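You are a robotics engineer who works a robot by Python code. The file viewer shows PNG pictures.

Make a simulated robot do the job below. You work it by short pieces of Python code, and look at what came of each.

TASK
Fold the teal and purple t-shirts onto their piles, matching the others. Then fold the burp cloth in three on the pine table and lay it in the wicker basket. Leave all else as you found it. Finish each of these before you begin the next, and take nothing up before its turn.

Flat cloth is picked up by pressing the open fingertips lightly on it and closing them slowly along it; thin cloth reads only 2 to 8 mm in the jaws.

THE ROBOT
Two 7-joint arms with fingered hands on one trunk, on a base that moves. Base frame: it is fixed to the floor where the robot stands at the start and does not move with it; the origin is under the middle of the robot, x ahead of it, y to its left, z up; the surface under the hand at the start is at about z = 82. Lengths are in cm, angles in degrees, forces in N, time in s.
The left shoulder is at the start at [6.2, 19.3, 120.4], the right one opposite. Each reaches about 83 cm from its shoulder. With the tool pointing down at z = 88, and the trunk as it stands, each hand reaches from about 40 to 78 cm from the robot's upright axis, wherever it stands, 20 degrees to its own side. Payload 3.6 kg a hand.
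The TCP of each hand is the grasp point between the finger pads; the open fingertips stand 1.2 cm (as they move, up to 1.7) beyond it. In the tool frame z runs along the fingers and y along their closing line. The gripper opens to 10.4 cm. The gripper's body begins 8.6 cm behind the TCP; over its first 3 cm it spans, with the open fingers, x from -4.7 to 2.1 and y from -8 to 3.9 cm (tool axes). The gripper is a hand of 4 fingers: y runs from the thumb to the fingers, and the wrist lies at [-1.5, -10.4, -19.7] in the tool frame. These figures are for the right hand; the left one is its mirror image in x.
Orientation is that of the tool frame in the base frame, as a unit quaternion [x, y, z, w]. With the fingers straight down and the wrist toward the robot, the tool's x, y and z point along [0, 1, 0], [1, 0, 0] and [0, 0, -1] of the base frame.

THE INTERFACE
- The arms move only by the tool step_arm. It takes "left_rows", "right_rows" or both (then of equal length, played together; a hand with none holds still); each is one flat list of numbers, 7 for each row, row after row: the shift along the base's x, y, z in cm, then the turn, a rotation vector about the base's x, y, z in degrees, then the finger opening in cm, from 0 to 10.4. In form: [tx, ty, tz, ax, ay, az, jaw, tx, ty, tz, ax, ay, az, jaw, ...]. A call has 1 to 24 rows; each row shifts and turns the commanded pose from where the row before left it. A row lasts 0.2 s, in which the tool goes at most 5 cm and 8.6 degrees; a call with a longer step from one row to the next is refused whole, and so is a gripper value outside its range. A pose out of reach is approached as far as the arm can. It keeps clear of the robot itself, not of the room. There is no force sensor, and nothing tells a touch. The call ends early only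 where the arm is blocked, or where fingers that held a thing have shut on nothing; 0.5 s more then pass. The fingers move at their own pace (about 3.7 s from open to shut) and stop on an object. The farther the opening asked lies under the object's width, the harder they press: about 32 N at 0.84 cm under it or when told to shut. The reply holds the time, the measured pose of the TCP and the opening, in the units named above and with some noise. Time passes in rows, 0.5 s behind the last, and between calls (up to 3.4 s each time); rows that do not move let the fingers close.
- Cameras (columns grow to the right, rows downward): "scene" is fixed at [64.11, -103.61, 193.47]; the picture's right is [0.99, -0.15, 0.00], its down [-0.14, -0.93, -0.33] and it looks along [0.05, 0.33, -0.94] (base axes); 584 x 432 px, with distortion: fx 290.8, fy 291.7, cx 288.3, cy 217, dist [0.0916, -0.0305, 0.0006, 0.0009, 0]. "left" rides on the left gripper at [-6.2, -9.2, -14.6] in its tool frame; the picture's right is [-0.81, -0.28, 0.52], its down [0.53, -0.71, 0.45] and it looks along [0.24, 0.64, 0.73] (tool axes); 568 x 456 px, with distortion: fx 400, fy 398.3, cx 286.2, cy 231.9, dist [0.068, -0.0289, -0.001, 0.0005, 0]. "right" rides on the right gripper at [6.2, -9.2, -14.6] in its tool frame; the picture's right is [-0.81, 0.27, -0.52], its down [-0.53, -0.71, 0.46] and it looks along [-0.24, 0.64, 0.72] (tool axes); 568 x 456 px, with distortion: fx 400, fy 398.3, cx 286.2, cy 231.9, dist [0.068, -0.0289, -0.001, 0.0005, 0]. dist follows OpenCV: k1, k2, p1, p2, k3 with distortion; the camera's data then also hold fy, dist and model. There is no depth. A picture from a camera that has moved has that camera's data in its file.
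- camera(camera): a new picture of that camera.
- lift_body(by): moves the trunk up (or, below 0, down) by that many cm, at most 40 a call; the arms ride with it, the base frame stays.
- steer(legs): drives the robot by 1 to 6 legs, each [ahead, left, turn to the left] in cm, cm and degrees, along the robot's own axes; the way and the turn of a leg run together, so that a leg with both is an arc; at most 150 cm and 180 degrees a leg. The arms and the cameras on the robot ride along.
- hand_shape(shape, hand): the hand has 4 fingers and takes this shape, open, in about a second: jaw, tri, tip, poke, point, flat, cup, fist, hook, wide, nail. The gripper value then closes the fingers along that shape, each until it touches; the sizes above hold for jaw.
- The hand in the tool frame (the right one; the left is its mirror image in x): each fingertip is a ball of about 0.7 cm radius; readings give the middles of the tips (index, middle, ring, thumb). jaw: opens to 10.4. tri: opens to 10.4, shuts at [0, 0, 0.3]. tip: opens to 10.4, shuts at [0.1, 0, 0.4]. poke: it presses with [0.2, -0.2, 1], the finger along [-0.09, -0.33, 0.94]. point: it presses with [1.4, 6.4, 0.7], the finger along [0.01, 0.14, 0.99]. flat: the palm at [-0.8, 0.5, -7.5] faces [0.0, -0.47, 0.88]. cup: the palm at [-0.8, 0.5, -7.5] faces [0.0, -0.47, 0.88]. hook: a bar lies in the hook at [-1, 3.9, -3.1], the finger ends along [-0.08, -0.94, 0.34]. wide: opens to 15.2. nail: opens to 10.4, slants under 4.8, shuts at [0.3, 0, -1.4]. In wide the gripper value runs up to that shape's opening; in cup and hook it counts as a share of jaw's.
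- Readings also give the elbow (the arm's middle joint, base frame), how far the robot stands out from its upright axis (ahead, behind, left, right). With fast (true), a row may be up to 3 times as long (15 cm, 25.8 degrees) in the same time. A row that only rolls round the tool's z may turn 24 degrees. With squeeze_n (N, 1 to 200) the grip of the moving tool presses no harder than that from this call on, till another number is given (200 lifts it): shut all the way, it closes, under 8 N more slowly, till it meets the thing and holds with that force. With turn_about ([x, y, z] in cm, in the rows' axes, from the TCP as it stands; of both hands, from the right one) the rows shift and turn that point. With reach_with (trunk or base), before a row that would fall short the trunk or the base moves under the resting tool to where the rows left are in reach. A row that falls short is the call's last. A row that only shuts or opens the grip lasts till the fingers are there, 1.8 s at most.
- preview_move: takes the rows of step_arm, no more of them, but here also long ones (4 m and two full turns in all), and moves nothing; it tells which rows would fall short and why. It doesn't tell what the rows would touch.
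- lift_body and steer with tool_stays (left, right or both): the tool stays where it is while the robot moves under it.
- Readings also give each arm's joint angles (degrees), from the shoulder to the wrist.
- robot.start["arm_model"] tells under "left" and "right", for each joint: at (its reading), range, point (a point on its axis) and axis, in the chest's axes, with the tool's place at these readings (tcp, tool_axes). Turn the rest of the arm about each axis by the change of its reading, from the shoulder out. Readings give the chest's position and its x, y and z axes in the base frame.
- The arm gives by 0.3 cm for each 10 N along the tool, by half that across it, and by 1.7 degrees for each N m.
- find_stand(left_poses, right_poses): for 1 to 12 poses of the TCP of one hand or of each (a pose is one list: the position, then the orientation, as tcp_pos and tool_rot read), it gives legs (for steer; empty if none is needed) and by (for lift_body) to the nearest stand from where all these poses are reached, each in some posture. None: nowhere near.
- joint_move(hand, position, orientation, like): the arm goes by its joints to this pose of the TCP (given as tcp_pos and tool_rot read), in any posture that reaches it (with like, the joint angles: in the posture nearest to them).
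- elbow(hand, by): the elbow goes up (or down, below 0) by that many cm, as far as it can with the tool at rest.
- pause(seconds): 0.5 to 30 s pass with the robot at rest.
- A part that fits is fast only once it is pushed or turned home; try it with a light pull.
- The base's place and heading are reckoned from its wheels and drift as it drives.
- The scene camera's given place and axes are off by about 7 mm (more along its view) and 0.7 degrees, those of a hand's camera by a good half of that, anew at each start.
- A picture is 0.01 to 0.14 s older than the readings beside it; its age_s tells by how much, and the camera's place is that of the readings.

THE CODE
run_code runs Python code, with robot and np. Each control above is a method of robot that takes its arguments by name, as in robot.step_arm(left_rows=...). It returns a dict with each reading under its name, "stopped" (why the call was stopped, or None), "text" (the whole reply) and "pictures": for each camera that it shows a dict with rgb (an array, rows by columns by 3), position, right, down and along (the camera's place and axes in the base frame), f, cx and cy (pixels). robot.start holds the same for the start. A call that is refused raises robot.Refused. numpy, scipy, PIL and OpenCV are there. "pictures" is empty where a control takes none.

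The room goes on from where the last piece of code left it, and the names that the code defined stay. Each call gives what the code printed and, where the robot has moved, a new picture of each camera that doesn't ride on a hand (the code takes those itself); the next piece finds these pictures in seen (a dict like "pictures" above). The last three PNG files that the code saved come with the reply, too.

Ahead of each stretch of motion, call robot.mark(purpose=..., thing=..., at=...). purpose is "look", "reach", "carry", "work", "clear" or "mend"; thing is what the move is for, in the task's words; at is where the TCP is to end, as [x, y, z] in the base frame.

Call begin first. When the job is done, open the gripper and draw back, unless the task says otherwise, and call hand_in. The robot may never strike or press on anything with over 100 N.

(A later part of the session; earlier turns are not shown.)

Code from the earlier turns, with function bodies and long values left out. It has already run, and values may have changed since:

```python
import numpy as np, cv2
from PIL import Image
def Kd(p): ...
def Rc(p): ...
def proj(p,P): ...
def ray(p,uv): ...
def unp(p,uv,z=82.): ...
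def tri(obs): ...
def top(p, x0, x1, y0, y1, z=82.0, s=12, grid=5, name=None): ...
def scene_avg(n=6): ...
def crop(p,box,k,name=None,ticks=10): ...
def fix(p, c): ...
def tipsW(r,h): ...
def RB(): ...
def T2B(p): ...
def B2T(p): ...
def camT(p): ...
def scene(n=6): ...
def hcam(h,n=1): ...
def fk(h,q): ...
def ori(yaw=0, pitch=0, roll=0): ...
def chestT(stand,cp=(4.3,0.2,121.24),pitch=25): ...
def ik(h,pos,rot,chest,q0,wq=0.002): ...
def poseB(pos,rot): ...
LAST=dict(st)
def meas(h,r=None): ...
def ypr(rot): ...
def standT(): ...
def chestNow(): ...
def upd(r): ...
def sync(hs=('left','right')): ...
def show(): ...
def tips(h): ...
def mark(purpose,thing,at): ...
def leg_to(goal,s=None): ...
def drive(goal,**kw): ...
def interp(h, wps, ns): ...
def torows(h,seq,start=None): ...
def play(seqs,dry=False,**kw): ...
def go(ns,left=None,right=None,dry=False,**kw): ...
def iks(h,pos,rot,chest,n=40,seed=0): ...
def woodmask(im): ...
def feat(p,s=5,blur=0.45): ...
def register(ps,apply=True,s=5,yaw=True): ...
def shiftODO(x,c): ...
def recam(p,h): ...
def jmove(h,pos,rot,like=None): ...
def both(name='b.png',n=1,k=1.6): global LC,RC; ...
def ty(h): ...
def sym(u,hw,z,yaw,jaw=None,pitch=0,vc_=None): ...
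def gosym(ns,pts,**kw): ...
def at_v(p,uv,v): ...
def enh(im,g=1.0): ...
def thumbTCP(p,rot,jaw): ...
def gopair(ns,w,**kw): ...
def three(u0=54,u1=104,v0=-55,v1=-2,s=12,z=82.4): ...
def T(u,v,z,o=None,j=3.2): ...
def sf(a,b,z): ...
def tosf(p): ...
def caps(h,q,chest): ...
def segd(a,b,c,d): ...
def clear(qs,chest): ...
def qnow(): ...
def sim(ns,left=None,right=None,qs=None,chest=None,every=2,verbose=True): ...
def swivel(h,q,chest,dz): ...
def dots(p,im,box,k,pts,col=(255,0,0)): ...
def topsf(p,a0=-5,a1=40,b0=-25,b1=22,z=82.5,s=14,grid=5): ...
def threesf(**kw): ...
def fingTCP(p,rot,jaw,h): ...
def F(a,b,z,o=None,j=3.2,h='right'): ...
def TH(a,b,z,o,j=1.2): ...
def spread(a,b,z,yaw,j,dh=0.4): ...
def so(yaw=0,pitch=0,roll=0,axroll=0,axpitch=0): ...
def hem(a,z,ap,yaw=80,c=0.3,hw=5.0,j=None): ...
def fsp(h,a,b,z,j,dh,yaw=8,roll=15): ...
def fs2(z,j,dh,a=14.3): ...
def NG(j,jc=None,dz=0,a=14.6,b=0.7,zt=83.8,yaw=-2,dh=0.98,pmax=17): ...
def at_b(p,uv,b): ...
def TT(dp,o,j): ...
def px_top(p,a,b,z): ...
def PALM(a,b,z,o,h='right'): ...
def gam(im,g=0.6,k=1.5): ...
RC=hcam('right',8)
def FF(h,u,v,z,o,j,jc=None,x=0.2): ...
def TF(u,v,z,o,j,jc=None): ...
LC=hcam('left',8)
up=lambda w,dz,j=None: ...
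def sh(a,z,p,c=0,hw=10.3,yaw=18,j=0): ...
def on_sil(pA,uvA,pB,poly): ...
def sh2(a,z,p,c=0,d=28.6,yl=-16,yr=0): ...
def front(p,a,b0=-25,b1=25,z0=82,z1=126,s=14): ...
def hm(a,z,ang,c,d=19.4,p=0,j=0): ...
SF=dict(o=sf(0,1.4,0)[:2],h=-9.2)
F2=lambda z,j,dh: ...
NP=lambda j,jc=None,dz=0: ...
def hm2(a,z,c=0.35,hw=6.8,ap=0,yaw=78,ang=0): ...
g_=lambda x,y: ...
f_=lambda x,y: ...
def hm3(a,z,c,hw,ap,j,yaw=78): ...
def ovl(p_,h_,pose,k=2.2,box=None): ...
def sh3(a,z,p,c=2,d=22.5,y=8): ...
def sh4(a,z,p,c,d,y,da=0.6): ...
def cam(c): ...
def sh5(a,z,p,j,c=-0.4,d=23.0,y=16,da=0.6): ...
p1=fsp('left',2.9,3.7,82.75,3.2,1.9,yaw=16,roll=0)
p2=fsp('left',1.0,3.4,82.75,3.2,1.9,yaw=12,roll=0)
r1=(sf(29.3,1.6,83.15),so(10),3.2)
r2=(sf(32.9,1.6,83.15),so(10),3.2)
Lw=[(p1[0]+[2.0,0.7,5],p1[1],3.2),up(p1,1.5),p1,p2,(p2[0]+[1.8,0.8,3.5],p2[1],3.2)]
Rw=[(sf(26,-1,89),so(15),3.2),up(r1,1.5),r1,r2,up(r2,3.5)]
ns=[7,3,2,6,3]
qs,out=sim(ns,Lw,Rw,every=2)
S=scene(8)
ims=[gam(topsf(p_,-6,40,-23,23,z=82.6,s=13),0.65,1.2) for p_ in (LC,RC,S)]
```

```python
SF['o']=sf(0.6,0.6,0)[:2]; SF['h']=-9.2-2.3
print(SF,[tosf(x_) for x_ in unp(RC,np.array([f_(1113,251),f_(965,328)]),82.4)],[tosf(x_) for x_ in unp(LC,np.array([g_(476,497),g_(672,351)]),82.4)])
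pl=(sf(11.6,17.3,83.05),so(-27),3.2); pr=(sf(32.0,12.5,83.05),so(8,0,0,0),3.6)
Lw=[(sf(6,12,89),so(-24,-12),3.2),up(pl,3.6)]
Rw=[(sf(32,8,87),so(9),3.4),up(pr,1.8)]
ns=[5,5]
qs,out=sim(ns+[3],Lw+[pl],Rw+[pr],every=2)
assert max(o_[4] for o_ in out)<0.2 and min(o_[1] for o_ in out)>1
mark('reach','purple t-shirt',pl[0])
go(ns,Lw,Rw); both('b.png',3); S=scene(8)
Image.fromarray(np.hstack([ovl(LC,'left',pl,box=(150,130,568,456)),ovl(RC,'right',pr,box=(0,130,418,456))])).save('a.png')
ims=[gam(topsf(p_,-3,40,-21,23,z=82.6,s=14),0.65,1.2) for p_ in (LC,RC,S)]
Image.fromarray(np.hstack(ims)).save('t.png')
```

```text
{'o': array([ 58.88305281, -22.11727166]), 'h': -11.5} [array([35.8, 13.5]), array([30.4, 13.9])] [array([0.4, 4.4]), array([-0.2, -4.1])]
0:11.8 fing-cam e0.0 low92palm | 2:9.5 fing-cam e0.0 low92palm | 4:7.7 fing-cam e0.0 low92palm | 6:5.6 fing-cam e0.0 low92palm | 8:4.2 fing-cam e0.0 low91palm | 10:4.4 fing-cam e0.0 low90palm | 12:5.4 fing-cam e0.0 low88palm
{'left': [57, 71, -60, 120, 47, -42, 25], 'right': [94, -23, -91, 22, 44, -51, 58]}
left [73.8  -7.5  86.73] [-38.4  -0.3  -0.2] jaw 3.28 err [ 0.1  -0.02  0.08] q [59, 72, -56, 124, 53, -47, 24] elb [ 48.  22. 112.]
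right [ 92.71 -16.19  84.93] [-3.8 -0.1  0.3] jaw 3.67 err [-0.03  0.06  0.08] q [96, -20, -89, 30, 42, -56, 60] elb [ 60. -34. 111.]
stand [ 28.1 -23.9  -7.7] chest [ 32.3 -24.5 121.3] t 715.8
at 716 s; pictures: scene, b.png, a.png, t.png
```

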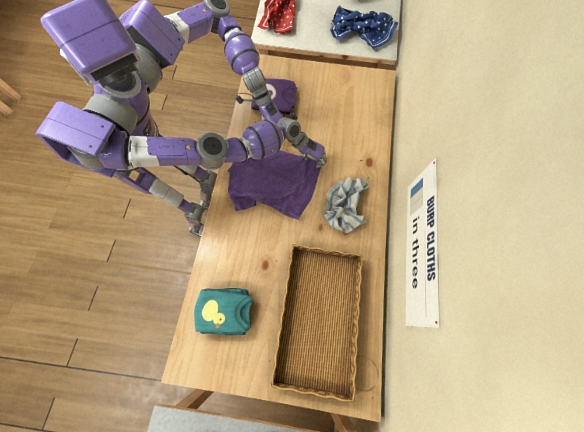

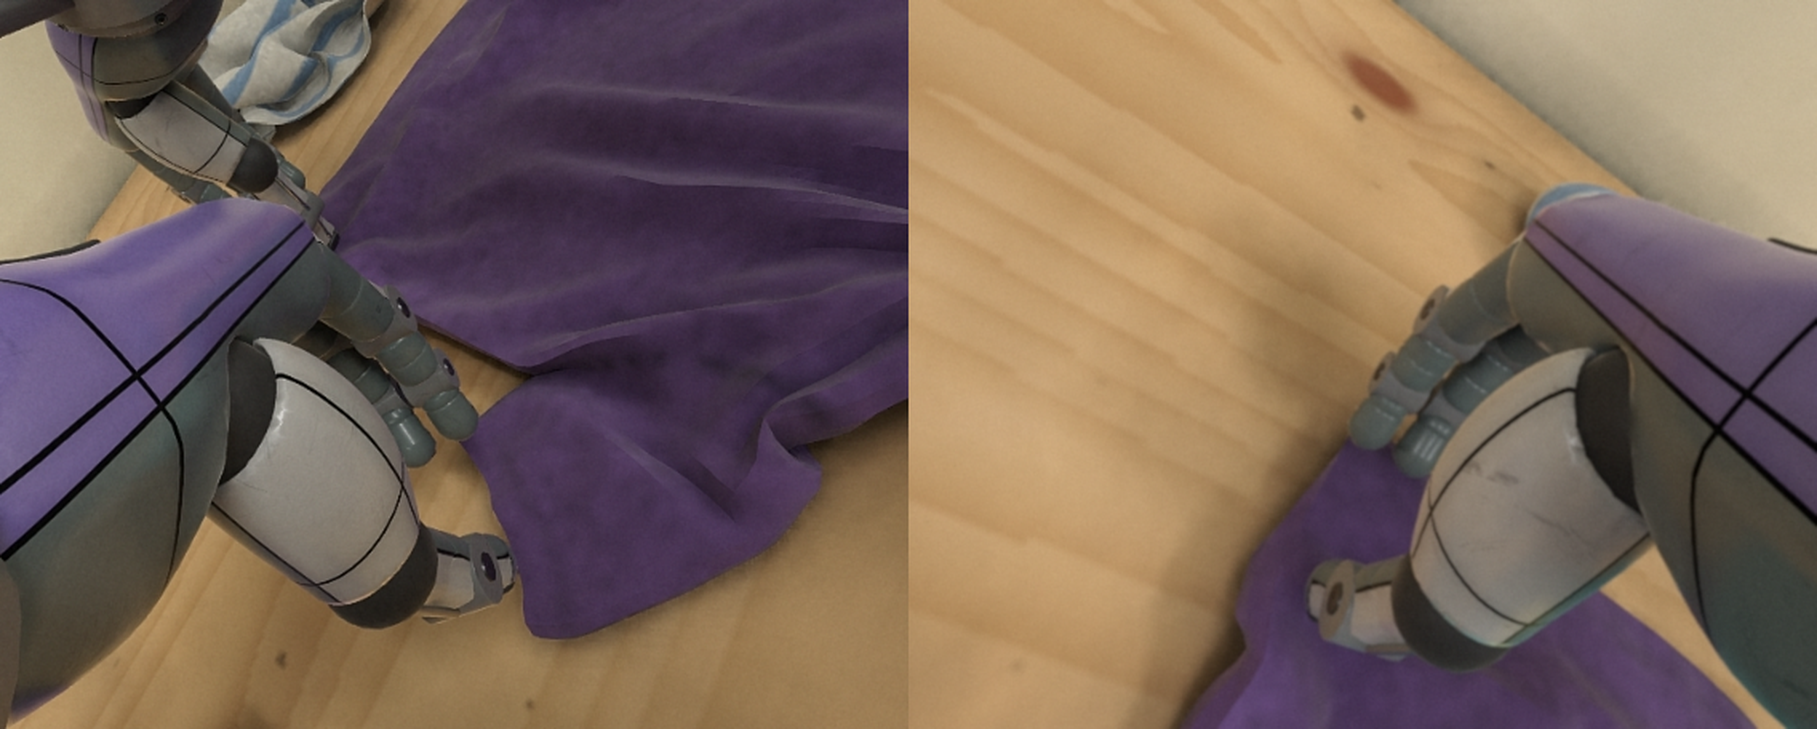

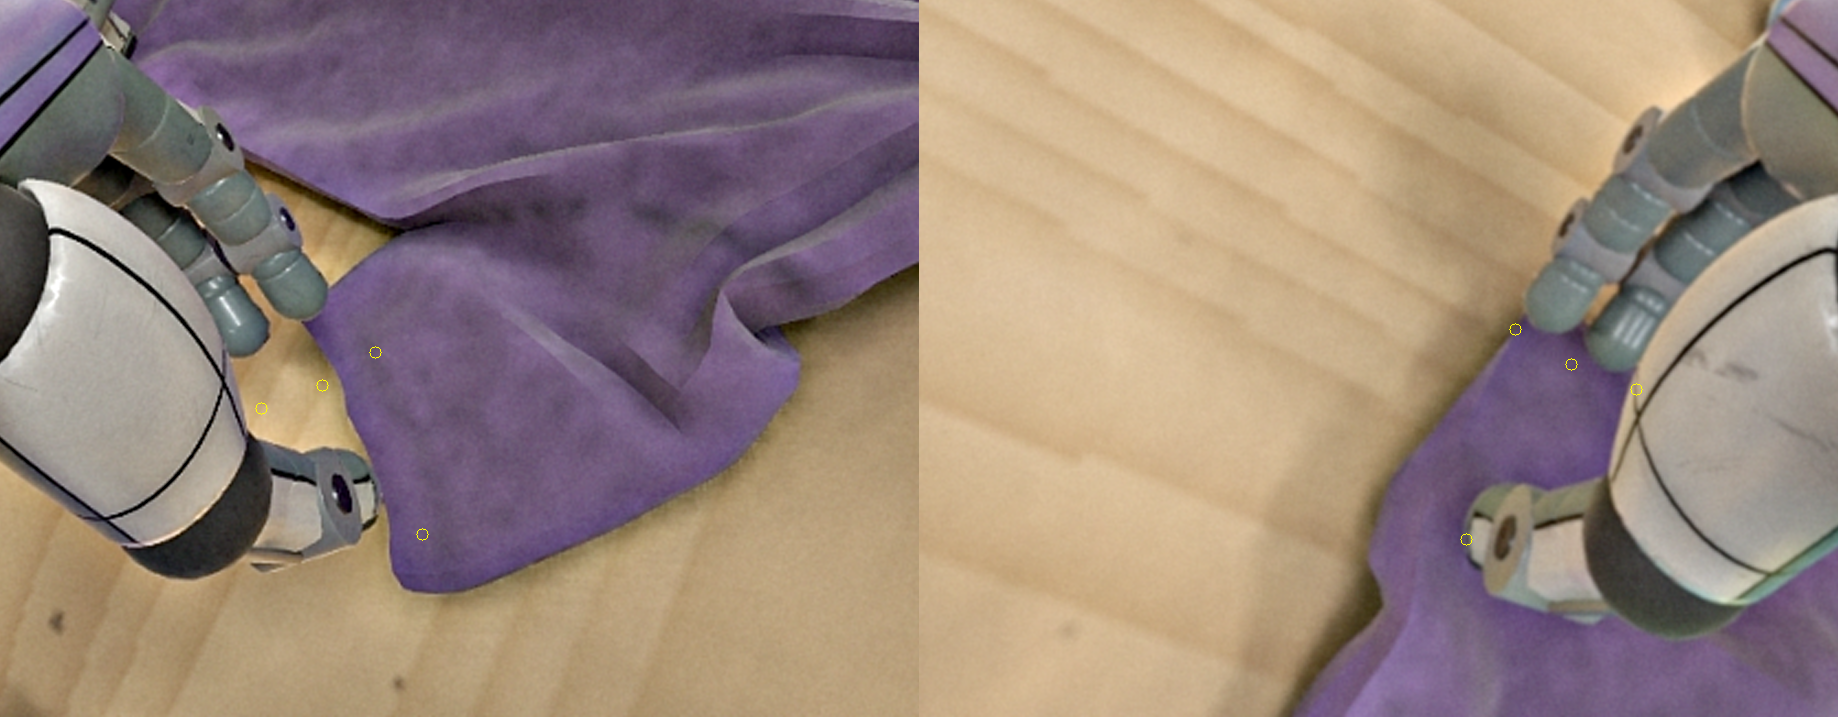

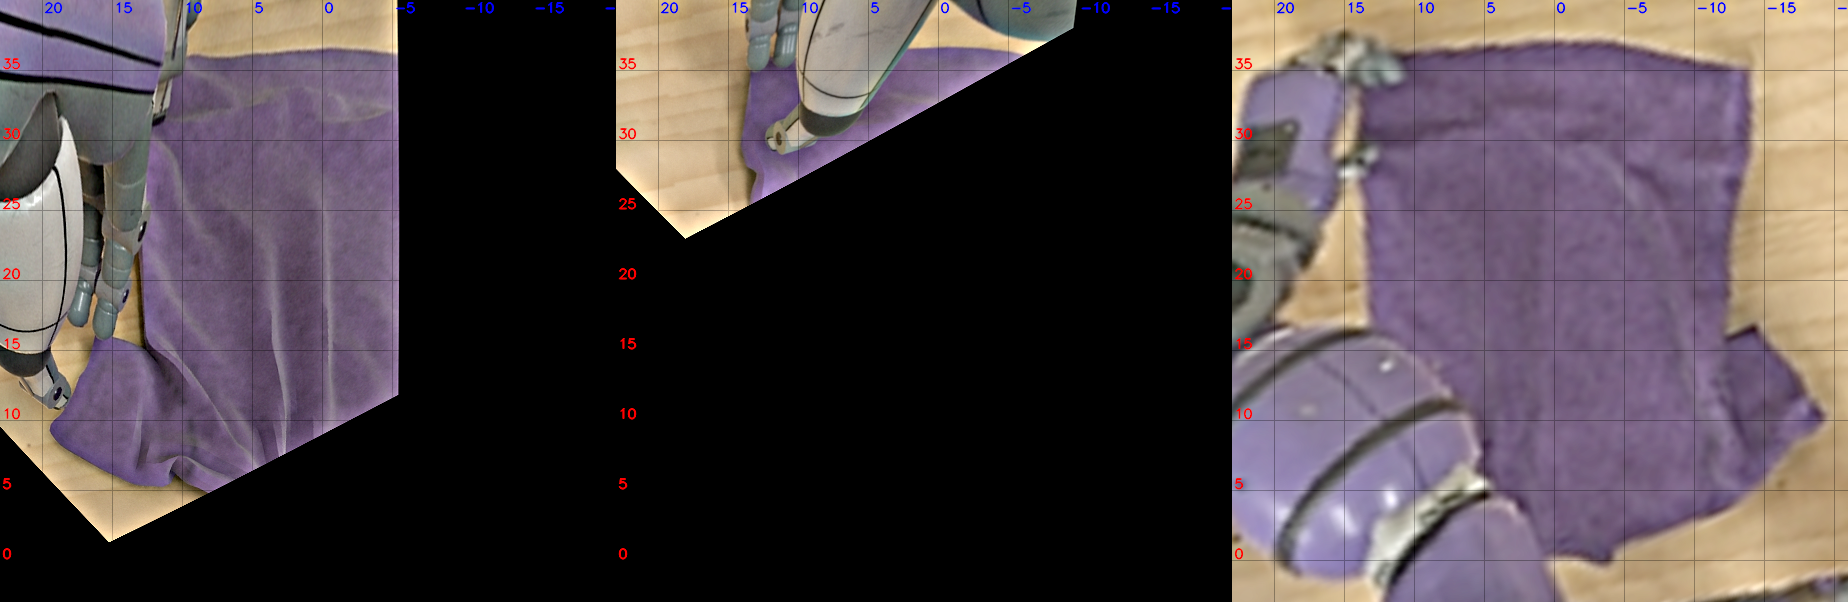

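```python
pl=(sf(11.4,17.1,83.05),so(-27),3.2); pr=(sf(31.9,12.1,83.03),so(2,0,0,0),3.6)
qs,out=sim([4],[pl],[pr],every=2)
assert max(o_[4] for o_ in out)<0.1
go([4,9,3],left=[pl,(pl[0]+[0,0,.06],None,0),(None,)],right=[pr,(pr[0]+[0,0,.06],None,0),(None,)],squeeze_n=20)
print(LAST['left_fingertips'],LAST['right_fingertips'])
Lw=[(sf(10.6,16.0,88.3),so(-24,10,0,4),0)]; Rw=[(sf(32.0,11.4,85.2),so(2,0,0,14),0)]
mark('work','purple t-shirt',sf(10.5,0,85.6))
go([5],Lw,Rw); both('b.png',3); Image.fromarray(gam(np.array(Image.open('b.png')),0.65,1.2)).save('b.png')
print(LAST['left_fingertips'],LAST['right_fingertips'])
```

```text
1:5.0 fing-cam e0.0 low89palm | 3:5.8 fing-cam e0.2 low88palm
{'left': [55, 70, -58, 121, 47, -43, 25], 'right': [94, -23, -90, 24, 40, -55, 65]}
Traceback (most recent call last):
  File "code247", line 4, in <module>
    assert max(o_[4] for o_ in out)<0.1
           ^^^^^^^^^^^^^^^^^^^^^^^^^^^^
AssertionError
at 716 s; pictures: none, as the robot has not moved
```

```python
pl=(sf(11.4,17.1,83.05),so(-27),3.2); pr=(sf(31.45,12.2,83.03),so(3,0.5,0,0),3.6)
qs,out=sim([4],[pl],[pr],every=2)
assert max(o_[4] for o_ in out)<0.1
go([4,9,3],left=[pl,(pl[0]+[0,0,.06],None,0),(None,)],right=[pr,(pr[0]+[0,0,.06],None,0),(None,)],squeeze_n=20)
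print(LAST['left_fingertips'],LAST['right_fingertips'])
Lw=[(sf(10.6,16.0,88.3),so(-24,10,0,4),0)]; Rw=[(sf(31.6,11.5,85.2),so(2,0,0,14),0)]
mark('work','purple t-shirt',sf(10.5,0,85.6))
go([5],Lw,Rw); both('b.png',3); Image.fromarray(gam(np.array(Image.open('b.png')),0.65,1.2)).save('b.png')
print(LAST['left_fingertips'],LAST['right_fingertips'])
```

```text
1:4.7 fing-cam e0.0 low89palm | 3:5.3 fing-cam e0.0 low88palm
{'left': [55, 70, -58, 121, 47, -43, 25], 'right': [94, -22, -91, 27, 39, -56, 66]}
left [73.5  -7.76 83.31] [-38.3  -0.2  -0.2] jaw 0.51 err [ 0.04 -0.12  0.2 ] q [56, 70, -57, 121, 48, -44, 24] elb [ 48.  21. 110.]
right [ 92.1  -16.4   83.24] [-8.6  0.5  0.2] jaw 0.72 err [-0.03  0.03  0.15] q [94, -21, -90, 28, 39, -56, 67] elb [ 59. -33. 110.]
stand [ 28.1 -23.9  -7.7] chest [ 32.2 -24.5 121.3] t 720.1
[[-0.71, 1.05, 0.36], [1.16, 0.76, 0.13], [2.79, 0.41, -0.02], [-0.11, -0.36, 0.06]] [[0.6, 1.1, 0.3], [-1.07, 0.97, 0.27], [-2.73, 0.69, 0.09], [0.04, -0.35, -0.07]]
left [72.51 -8.73 88.37] [-36.1   7.9   3.2] jaw 0.33 err [ 0.05 -0.17  0.07] q [51, 76, -52, 133, 33, -44, 40] elb [ 47.  23. 112.]
right [ 92.16 -17.22  85.29] [-9.7  0.4 14.3] jaw 0.72 err [ 0.02 -0.07  0.09] q [94, -5, -89, 52, 39, -54, 79] elb [ 61. -42. 110.]
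stand [ 28.1 -23.9  -7.7] chest [ 32.3 -24.5 121.2] t 721.6
[[-0.55, 1.05, 0.4], [1.13, 0.77, 0.28], [2.77, 0.23, 0.01], [-0.11, -0.36, 0.06]] [[0.59, 1.0, 0.33], [-1.07, 0.97, 0.27], [-2.73, 0.69, 0.09], [0.04, -0.35, -0.07]]
at 722 s; pictures: scene, b.png
```

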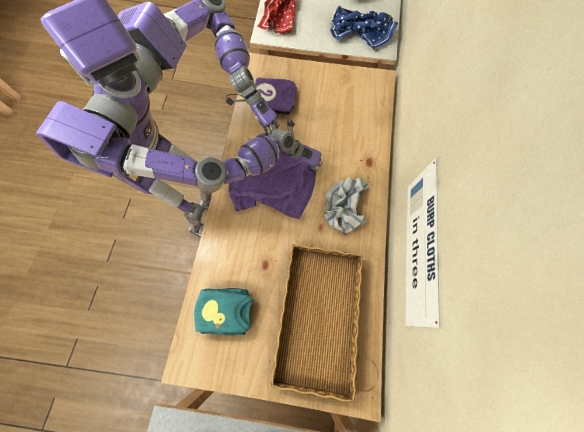

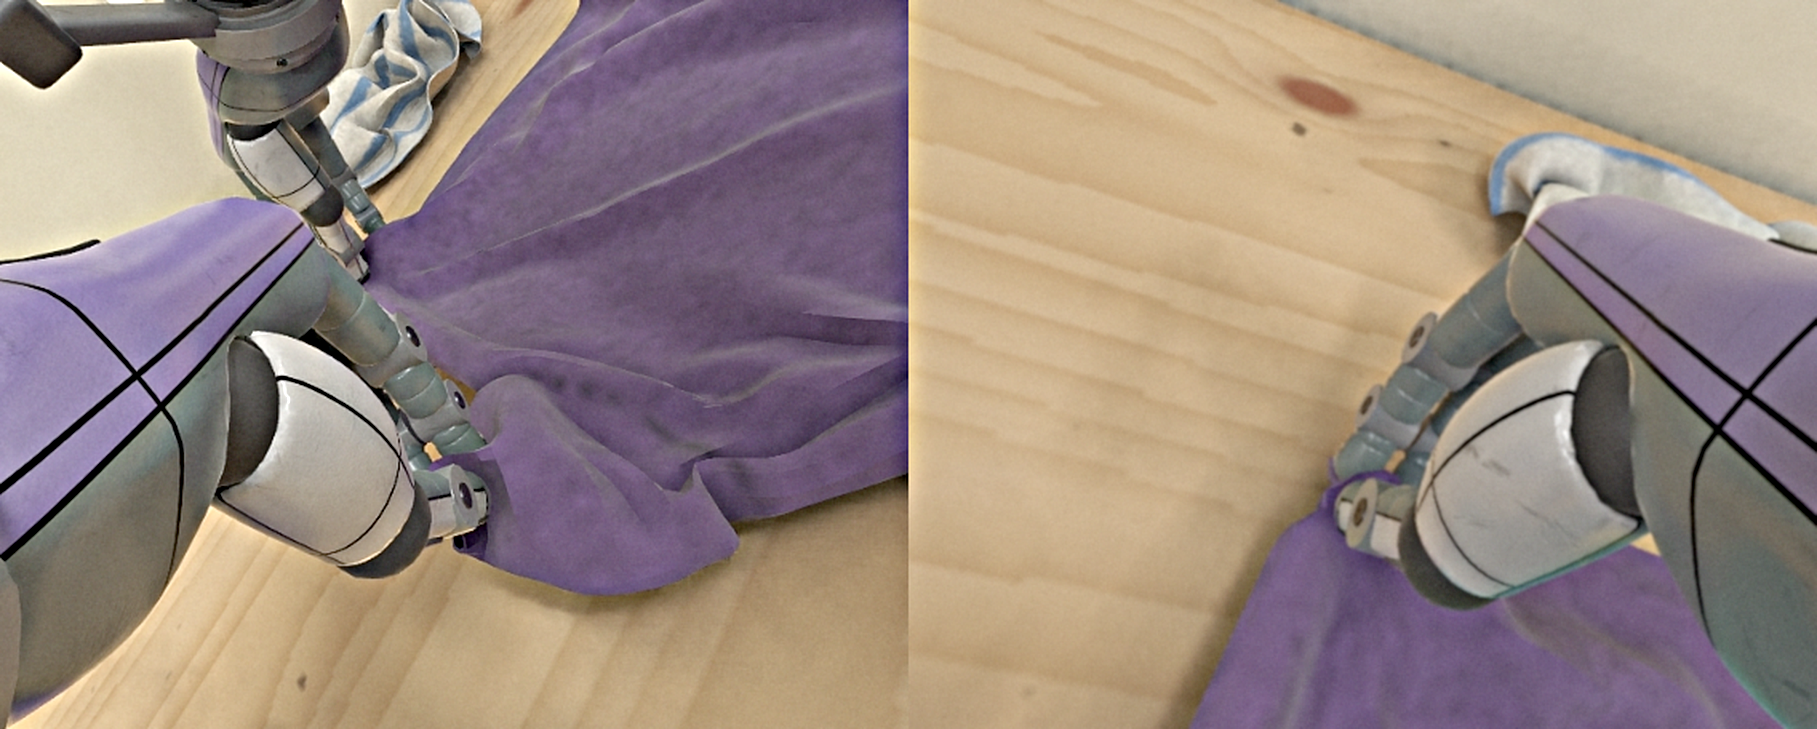

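```python
for yw,pt,rl in ((-12,22,25),(-19,30,42),(-8,26,18),(-15,25,35)):
    Lw=[(sf(10.9,13.2,91.3),so(-22,10,0,rl*.2),0),(sf(11,7.5,92.3),so(-19,pt*.5,0,rl*.5),0),(sf(11,2.3,89.7),so(yw-2,pt*.85,0,rl*.85),0),(sf(11,0.2,86.6),so(yw,pt,0,rl),0)]
    Rw=[(sf(31.7,10.2,86.0),so(2,0,0,26),0),(sf(31.8,7.8,86.5),so(2,0,0,40),0),(sf(31.9,5.2,86.2),so(1,0,0,52),0),(sf(32,3.6,85.7),so(1,0,0,57),0)]
    ns=[3,4,4,3]
    print(yw,pt,rl); qs,out=sim(ns,Lw,Rw,every=2)
```

```text
-12 22 25
1:5.5 fing-cam e0.0 low90palm | 3:5.4 fing-cam e0.0 low90palm | 5:5.2 fing-cam e0.0 low89palm | 7:5.4 fing-cam e0.0 low88palm | 9:6.1 fing-cam e0.0 low88palm | 11:6.9 fing-cam e0.0 low87palm | 13:7.9 fing-cam e0.0 low86palm
{'left': [58, 32, -77, 131, -18, -95, 48], 'right': [80, 22, -80, 70, 41, -12, 89]}
-19 30 42
1:5.4 fing-cam e0.0 low90palm | 3:5.3 fing-cam e0.0 low90palm | 5:5.3 fing-cam e0.0 low89palm | 7:5.6 fing-cam e0.0 low88palm | 9:6.5 fing-cam e0.0 low88palm | 11:7.5 fing-cam e0.0 low87palm | 13:8.2 fing-fore2 e0.0 low86palm
{'left': [60, 31, -84, 130, -22, -95, 35], 'right': [80, 22, -80, 70, 41, -12, 89]}
-8 26 18
1:5.5 fing-cam e0.0 low90palm | 3:5.6 fing-cam e0.0 low90palm | 5:5.6 fing-cam e0.0 low89palm | 7:6.0 fing-cam e0.0 low88palm | 9:6.8 fing-cam e0.0 low88palm | 11:7.7 fing-cam e0.0 low87palm | 13:8.7 fing-cam e0.0 low86palm
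{'left': [50, 34, -74, 132, -26, -88, 54], 'right': [80, 22, -80, 70, 41, -12, 89]}
-15 25 35
1:5.4 fing-cam e0.0 low90palm | 3:5.3 fing-cam e0.0 low90palm | 5:5.2 fing-cam e0.0 low89palm | 7:5.4 fing-cam e0.0 low88palm | 9:6.2 fing-cam e0.0 low88palm | 11:7.0 fing-cam e0.0 low87palm | 13:8.1 fing-cam e0.0 low86palm
{'left': [60, 30, -82, 130, -20, -98, 41], 'right': [80, 22, -80, 70, 41, -12, 89]}
at 722 s; pictures: none, as the robot has not moved
```

```python
yw,pt,rl=-14,26,38
Lw=[(sf(10.9,13.2,91.3),so(-22,10,0,rl*.2),0),(sf(11,7.5,92.3),so(-19,pt*.5,0,rl*.5),0),(sf(11,2.6,89.5),so(yw-2,pt*.85,0,rl*.85),0)]
Rw=[(sf(31.7,10.2,86.0),so(2,0,0,26),0),(sf(31.8,7.8,86.5),so(2,0,0,40),0),(sf(31.9,5.2,86.2),so(1,0,0,52),0)]
ns=[3,4,4]
qs,out=sim(ns,Lw,Rw,every=4)
assert max(o_[4] for o_ in out)<0.1
go(ns,Lw,Rw); both('b.png',3); Image.fromarray(gam(np.array(Image.open('b.png')),0.65,1.2)).save('b.png')
S=scene(8)
ims=[gam(topsf(p_,-3,40,-21,23,z=82.8,s=14),0.65,1.2) for p_ in (LC,RC,S)]
Image.fromarray(np.hstack(ims)).save('t.png')
```

```text
2:5.3 fing-cam e0.0 low90palm | 6:5.2 fing-cam e0.0 low89palm | 10:6.9 fing-cam e0.0 low87palm
{'left': [62, 35, -76, 136, -11, -100, 40], 'right': [80, 20, -78, 71, 38, -20, 88]}
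left [ 70.24 -21.86  89.56] [-36.3  10.4  31.2] jaw 0.33 err [ 0.06 -0.1   0.06] q [63, 34, -77, 136, -10, -100, 40] elb [56.  7. 99.]
right [ 91.22 -23.36  86.23] [-10.8   0.4  52.3] jaw 0.73 err [0.04 0.03 0.03] q [81, 20, -79, 71, 39, -19, 89] elb [ 56. -55. 104.]
stand [ 28.1 -23.9  -7.7] chest [ 32.3 -24.4 121.3] t 724.6
at 725 s; pictures: scene, b.png, t.png
```

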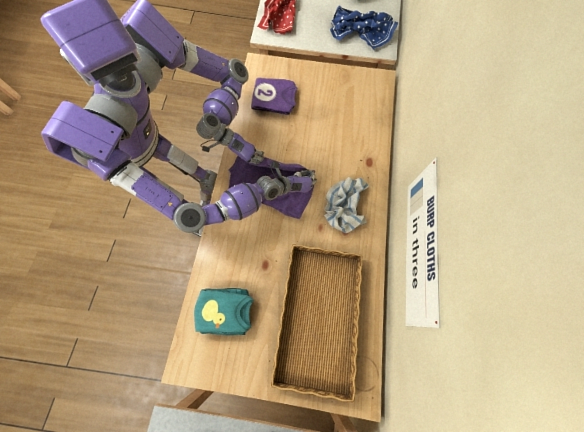

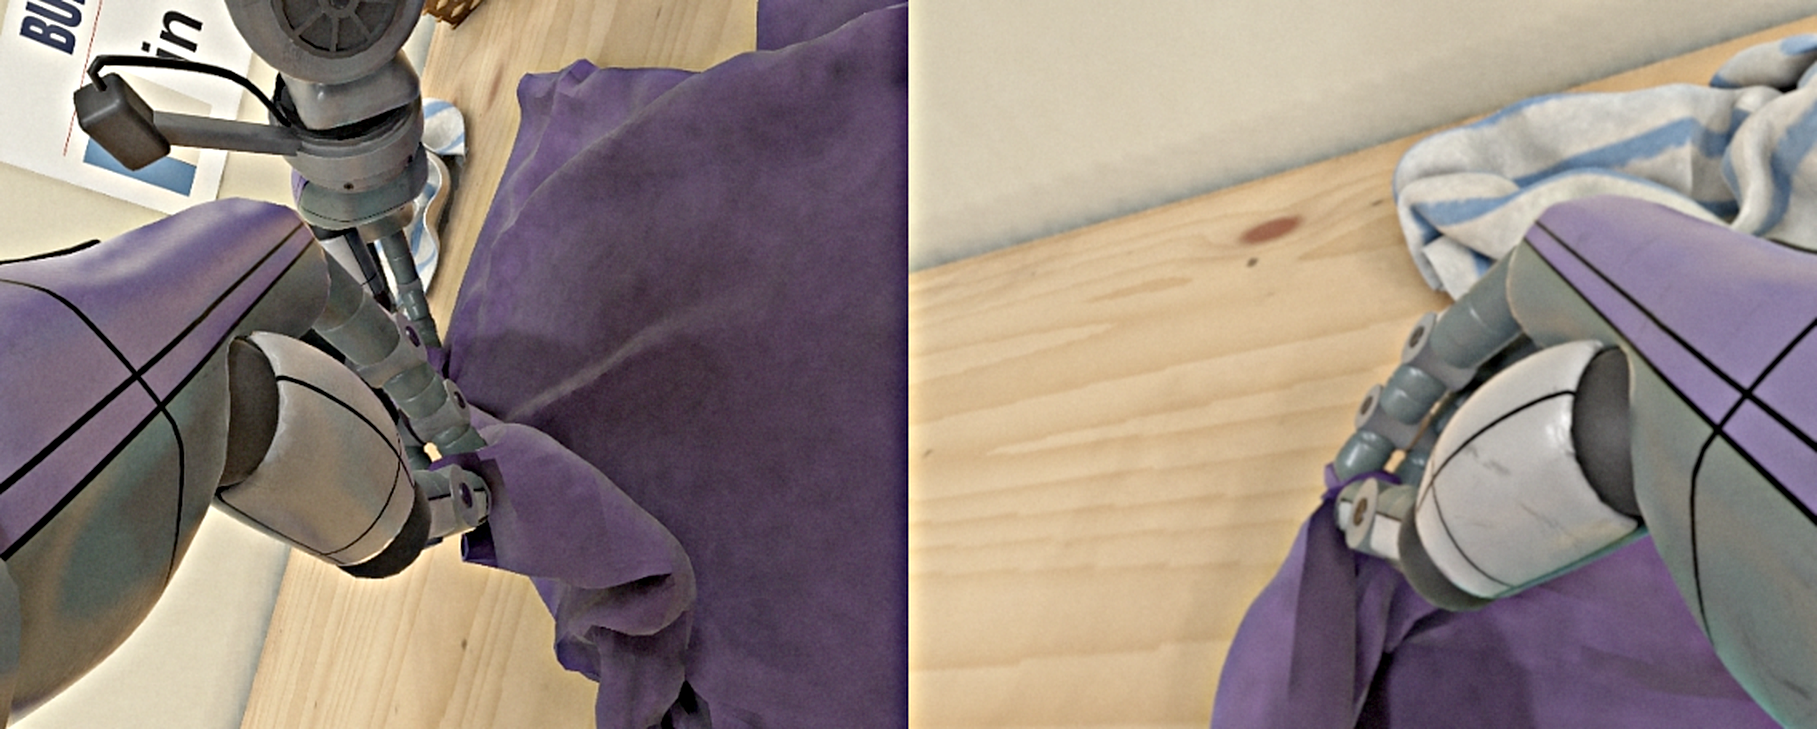

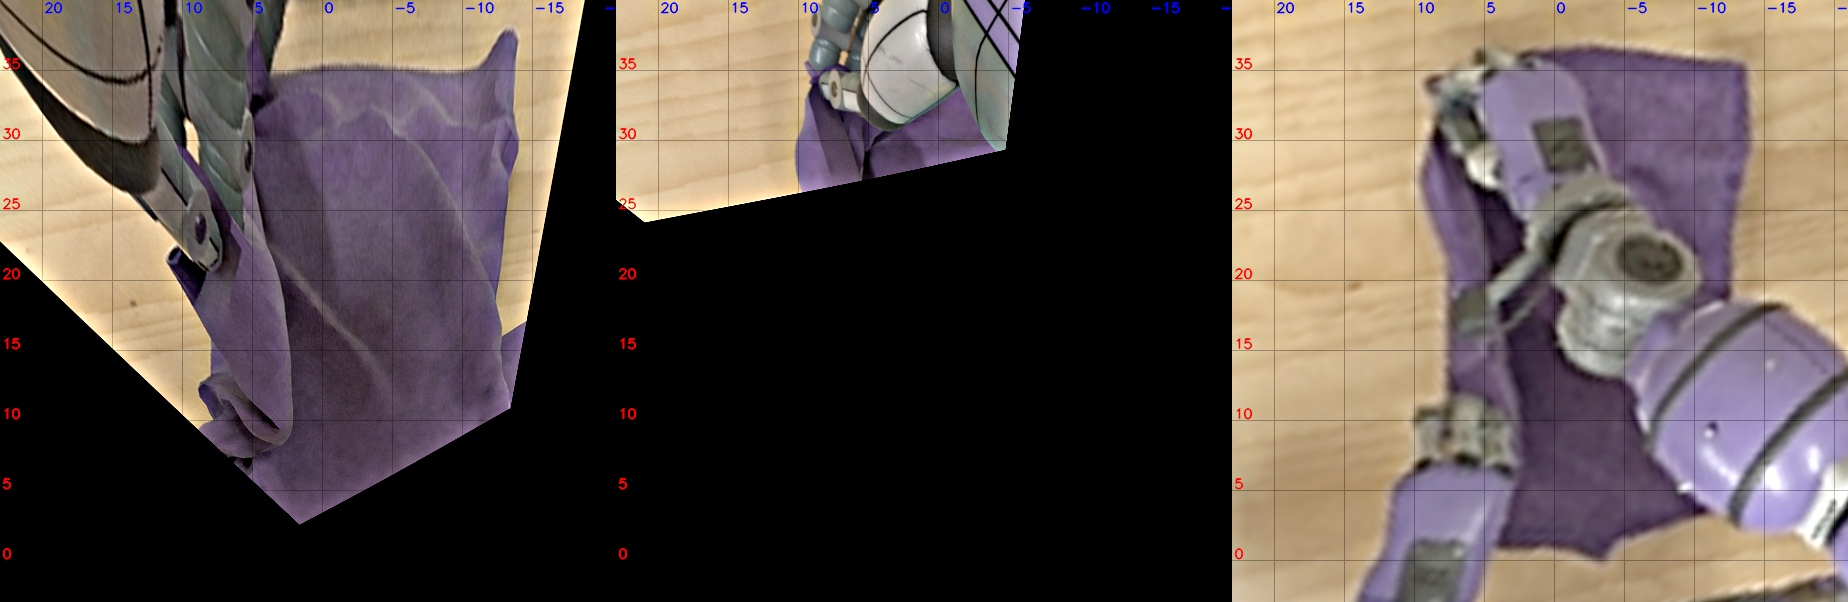

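```python
Lw=[(sf(10.8,-0.9,86.6),so(-10,24,0,38),0)]
Rw=[(sf(32,2.3,85.7),so(1,0,0,58),0)]
ns=[6]
qs,out=sim(ns,Lw,Rw,every=2)
assert max(o_[4] for o_ in out)<0.1 and min(o_[1] for o_ in out)>1
go(ns,Lw,Rw); both('b.png',3); Image.fromarray(gam(np.array(Image.open('b.png')),0.65,1.2)).save('b.png')
S=scene(8)
ims=[gam(topsf(p_,-3,40,-21,23,z=83.0,s=14),0.65,1.2) for p_ in (LC,RC,S)]
Image.fromarray(np.hstack(ims)).save('t.png')
```

```text
1:7.3 fing-cam e0.0 low86palm | 3:7.8 fing-cam e0.0 low86palm | 5:8.1 fing-fore2 e0.0 low86palm
{'left': [61, 24, -86, 126, -24, -106, 42], 'right': [80, 24, -81, 71, 43, -9, 88]}
left [ 69.28 -25.32  86.66] [-34.1  12.7  37.9] jaw 0.33 err [-0.01 -0.17  0.06] q [61, 24, -85, 126, -24, -106, 41] elb [56.  2. 96.]
right [ 90.68 -26.27  85.74] [-10.8   0.8  58. ] jaw 0.73 err [-0.02 -0.02  0.04] q [80, 24, -81, 71, 44, -9, 87] elb [ 54. -57. 104.]
stand [ 28.1 -23.9  -7.7] chest [ 32.3 -24.5 121.3] t 726.3
at 726 s; pictures: scene, b.png, t.png
```

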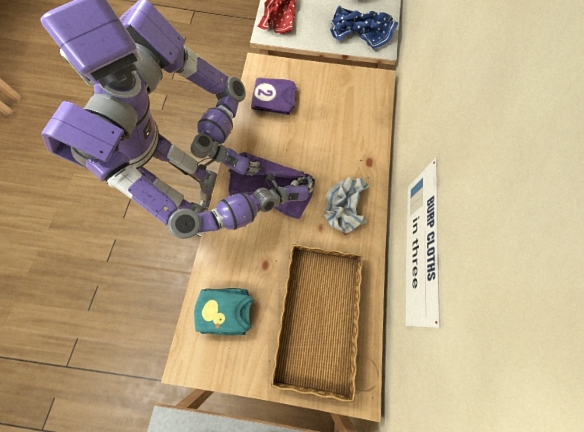

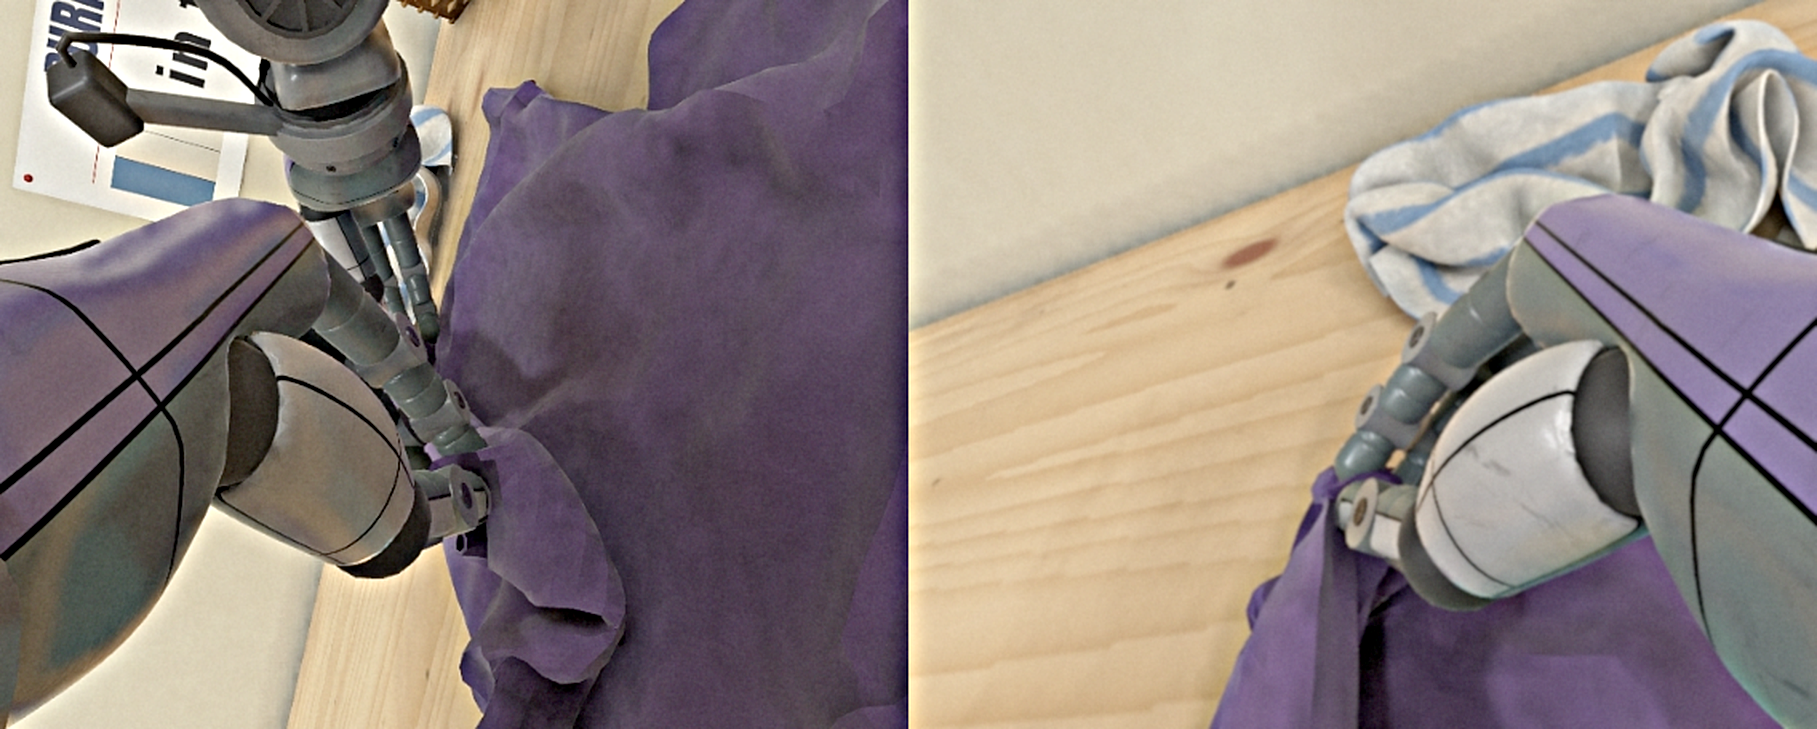

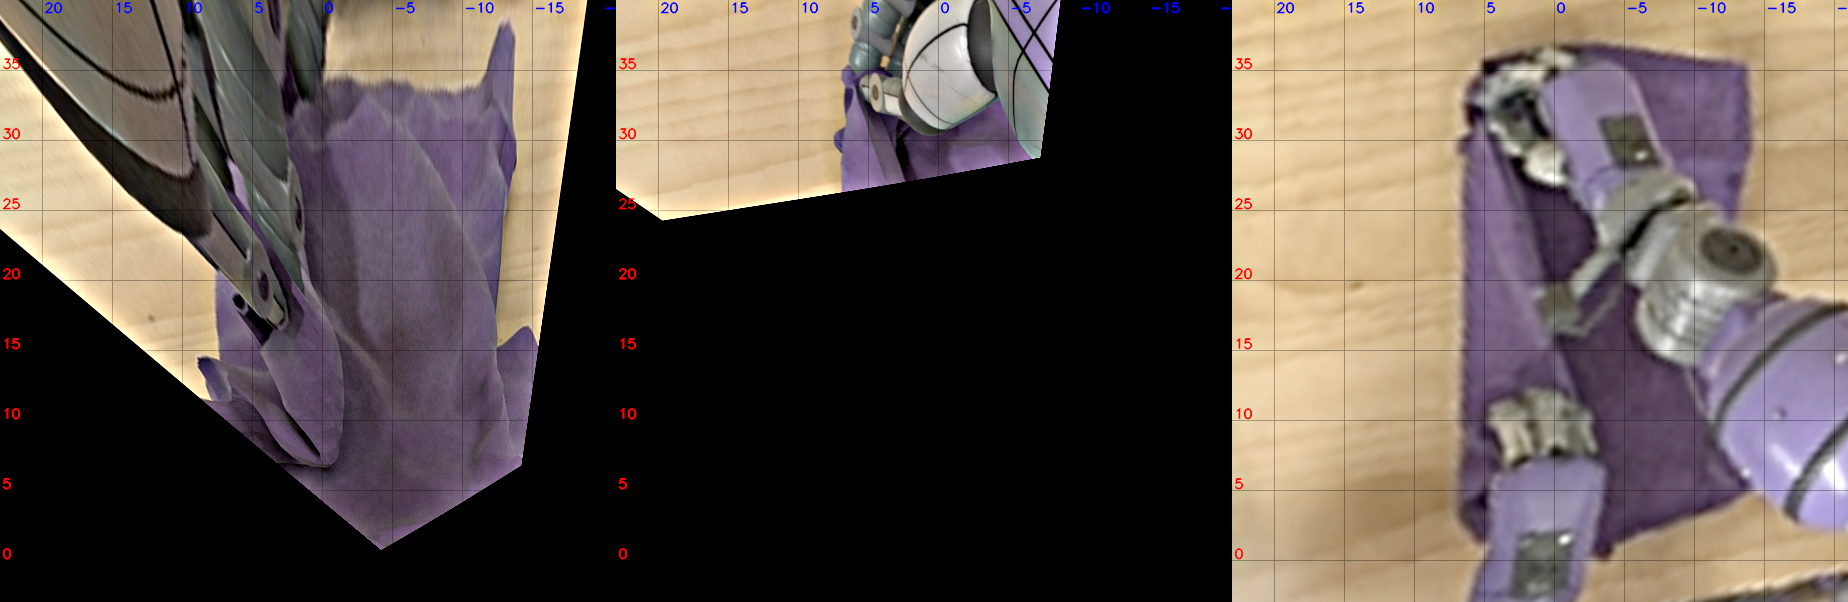

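```python
Rw=[(sf(32,3.5,85.4),None,0.3),(sf(32,3.3,85.4),None,3.0),(sf(31.8,0.0,88),so(1,0,0,50),3.2),(sf(24,-13,92),so(20,0,0,15),3.2),(sf(11,-18,90),so(42),3.2)]
Lw=[(sf(10.8,0.0,85.4),None,0.3),(sf(10.6,-0.4,85.3),None,2.8),(sf(10.6,-1.8,89),so(-10,22,0,28),3.0),(sf(12,4,93),so(-30,10,0,5),3.2),(sf(17,5,93),so(-45,2,0,0),3.4)]
ns=[3,5,3,6,5]
qs,out=sim(ns,Lw,Rw,every=2)
assert max(o_[4] for o_ in out)<0.3 and min(o_[1] for o_ in out)>1
mark('clear','purple t-shirt',Rw[-1][0])
go(ns,Lw,Rw); both('b.png',3); Image.fromarray(gam(np.array(Image.open('b.png')),0.65,1.2)).save('b.png')
S=scene(8)
ims=[gam(topsf(p_,-3,40,-23,15,z=83.0,s=16),0.65,1.2) for p_ in (LC,RC,S)]
Image.fromarray(np.hstack(ims)).save('t.png')
```

```text
1:8.0 fing-fore2 e0.0 low85palm | 3:8.0 fing-fore2 e0.0 low85palm | 5:8.0 fing-fore2 e0.0 low85palm | 7:8.1 fing-fore2 e0.0 low85palm | 9:8.4 fing-fore2 e0.0 low88palm | 11:8.3 fing-cam e0.0 low91palm | 13:9.5 fing-cam e0.0 low94palm | 15:12.7 fing-cam e0.0 low96palm | 17:15.0 fing-thumb e0.0 low97palm | 19:14.9 fing-fing e0.0 low97palm | 21:16.4 fing-fing e0.0 low96palm
{'left': [72, 49, -53, 117, 62, -65, 9], 'right': [104, 64, -102, 134, 44, -49, 46]}
left [ 76.6  -20.72  93.06] [-56.3   2.1  -0.4] jaw 3.5 err [ 0.07 -0.11  0.06] q [73, 49, -54, 117, 62, -64, 9] elb [ 57.  14. 107.]
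right [ 66.05 -41.97  90.1 ] [30.1 -0.3  0.4] jaw 3.11 err [-0.02 -0.02  0.1 ] q [107, 64, -105, 134, 45, -48, 48] elb [ 44. -72. 117.]
stand [ 28.1 -23.9  -7.7] chest [ 32.3 -24.5 121.3] t 732.3
at 732 s; pictures: scene, b.png, t.png
```

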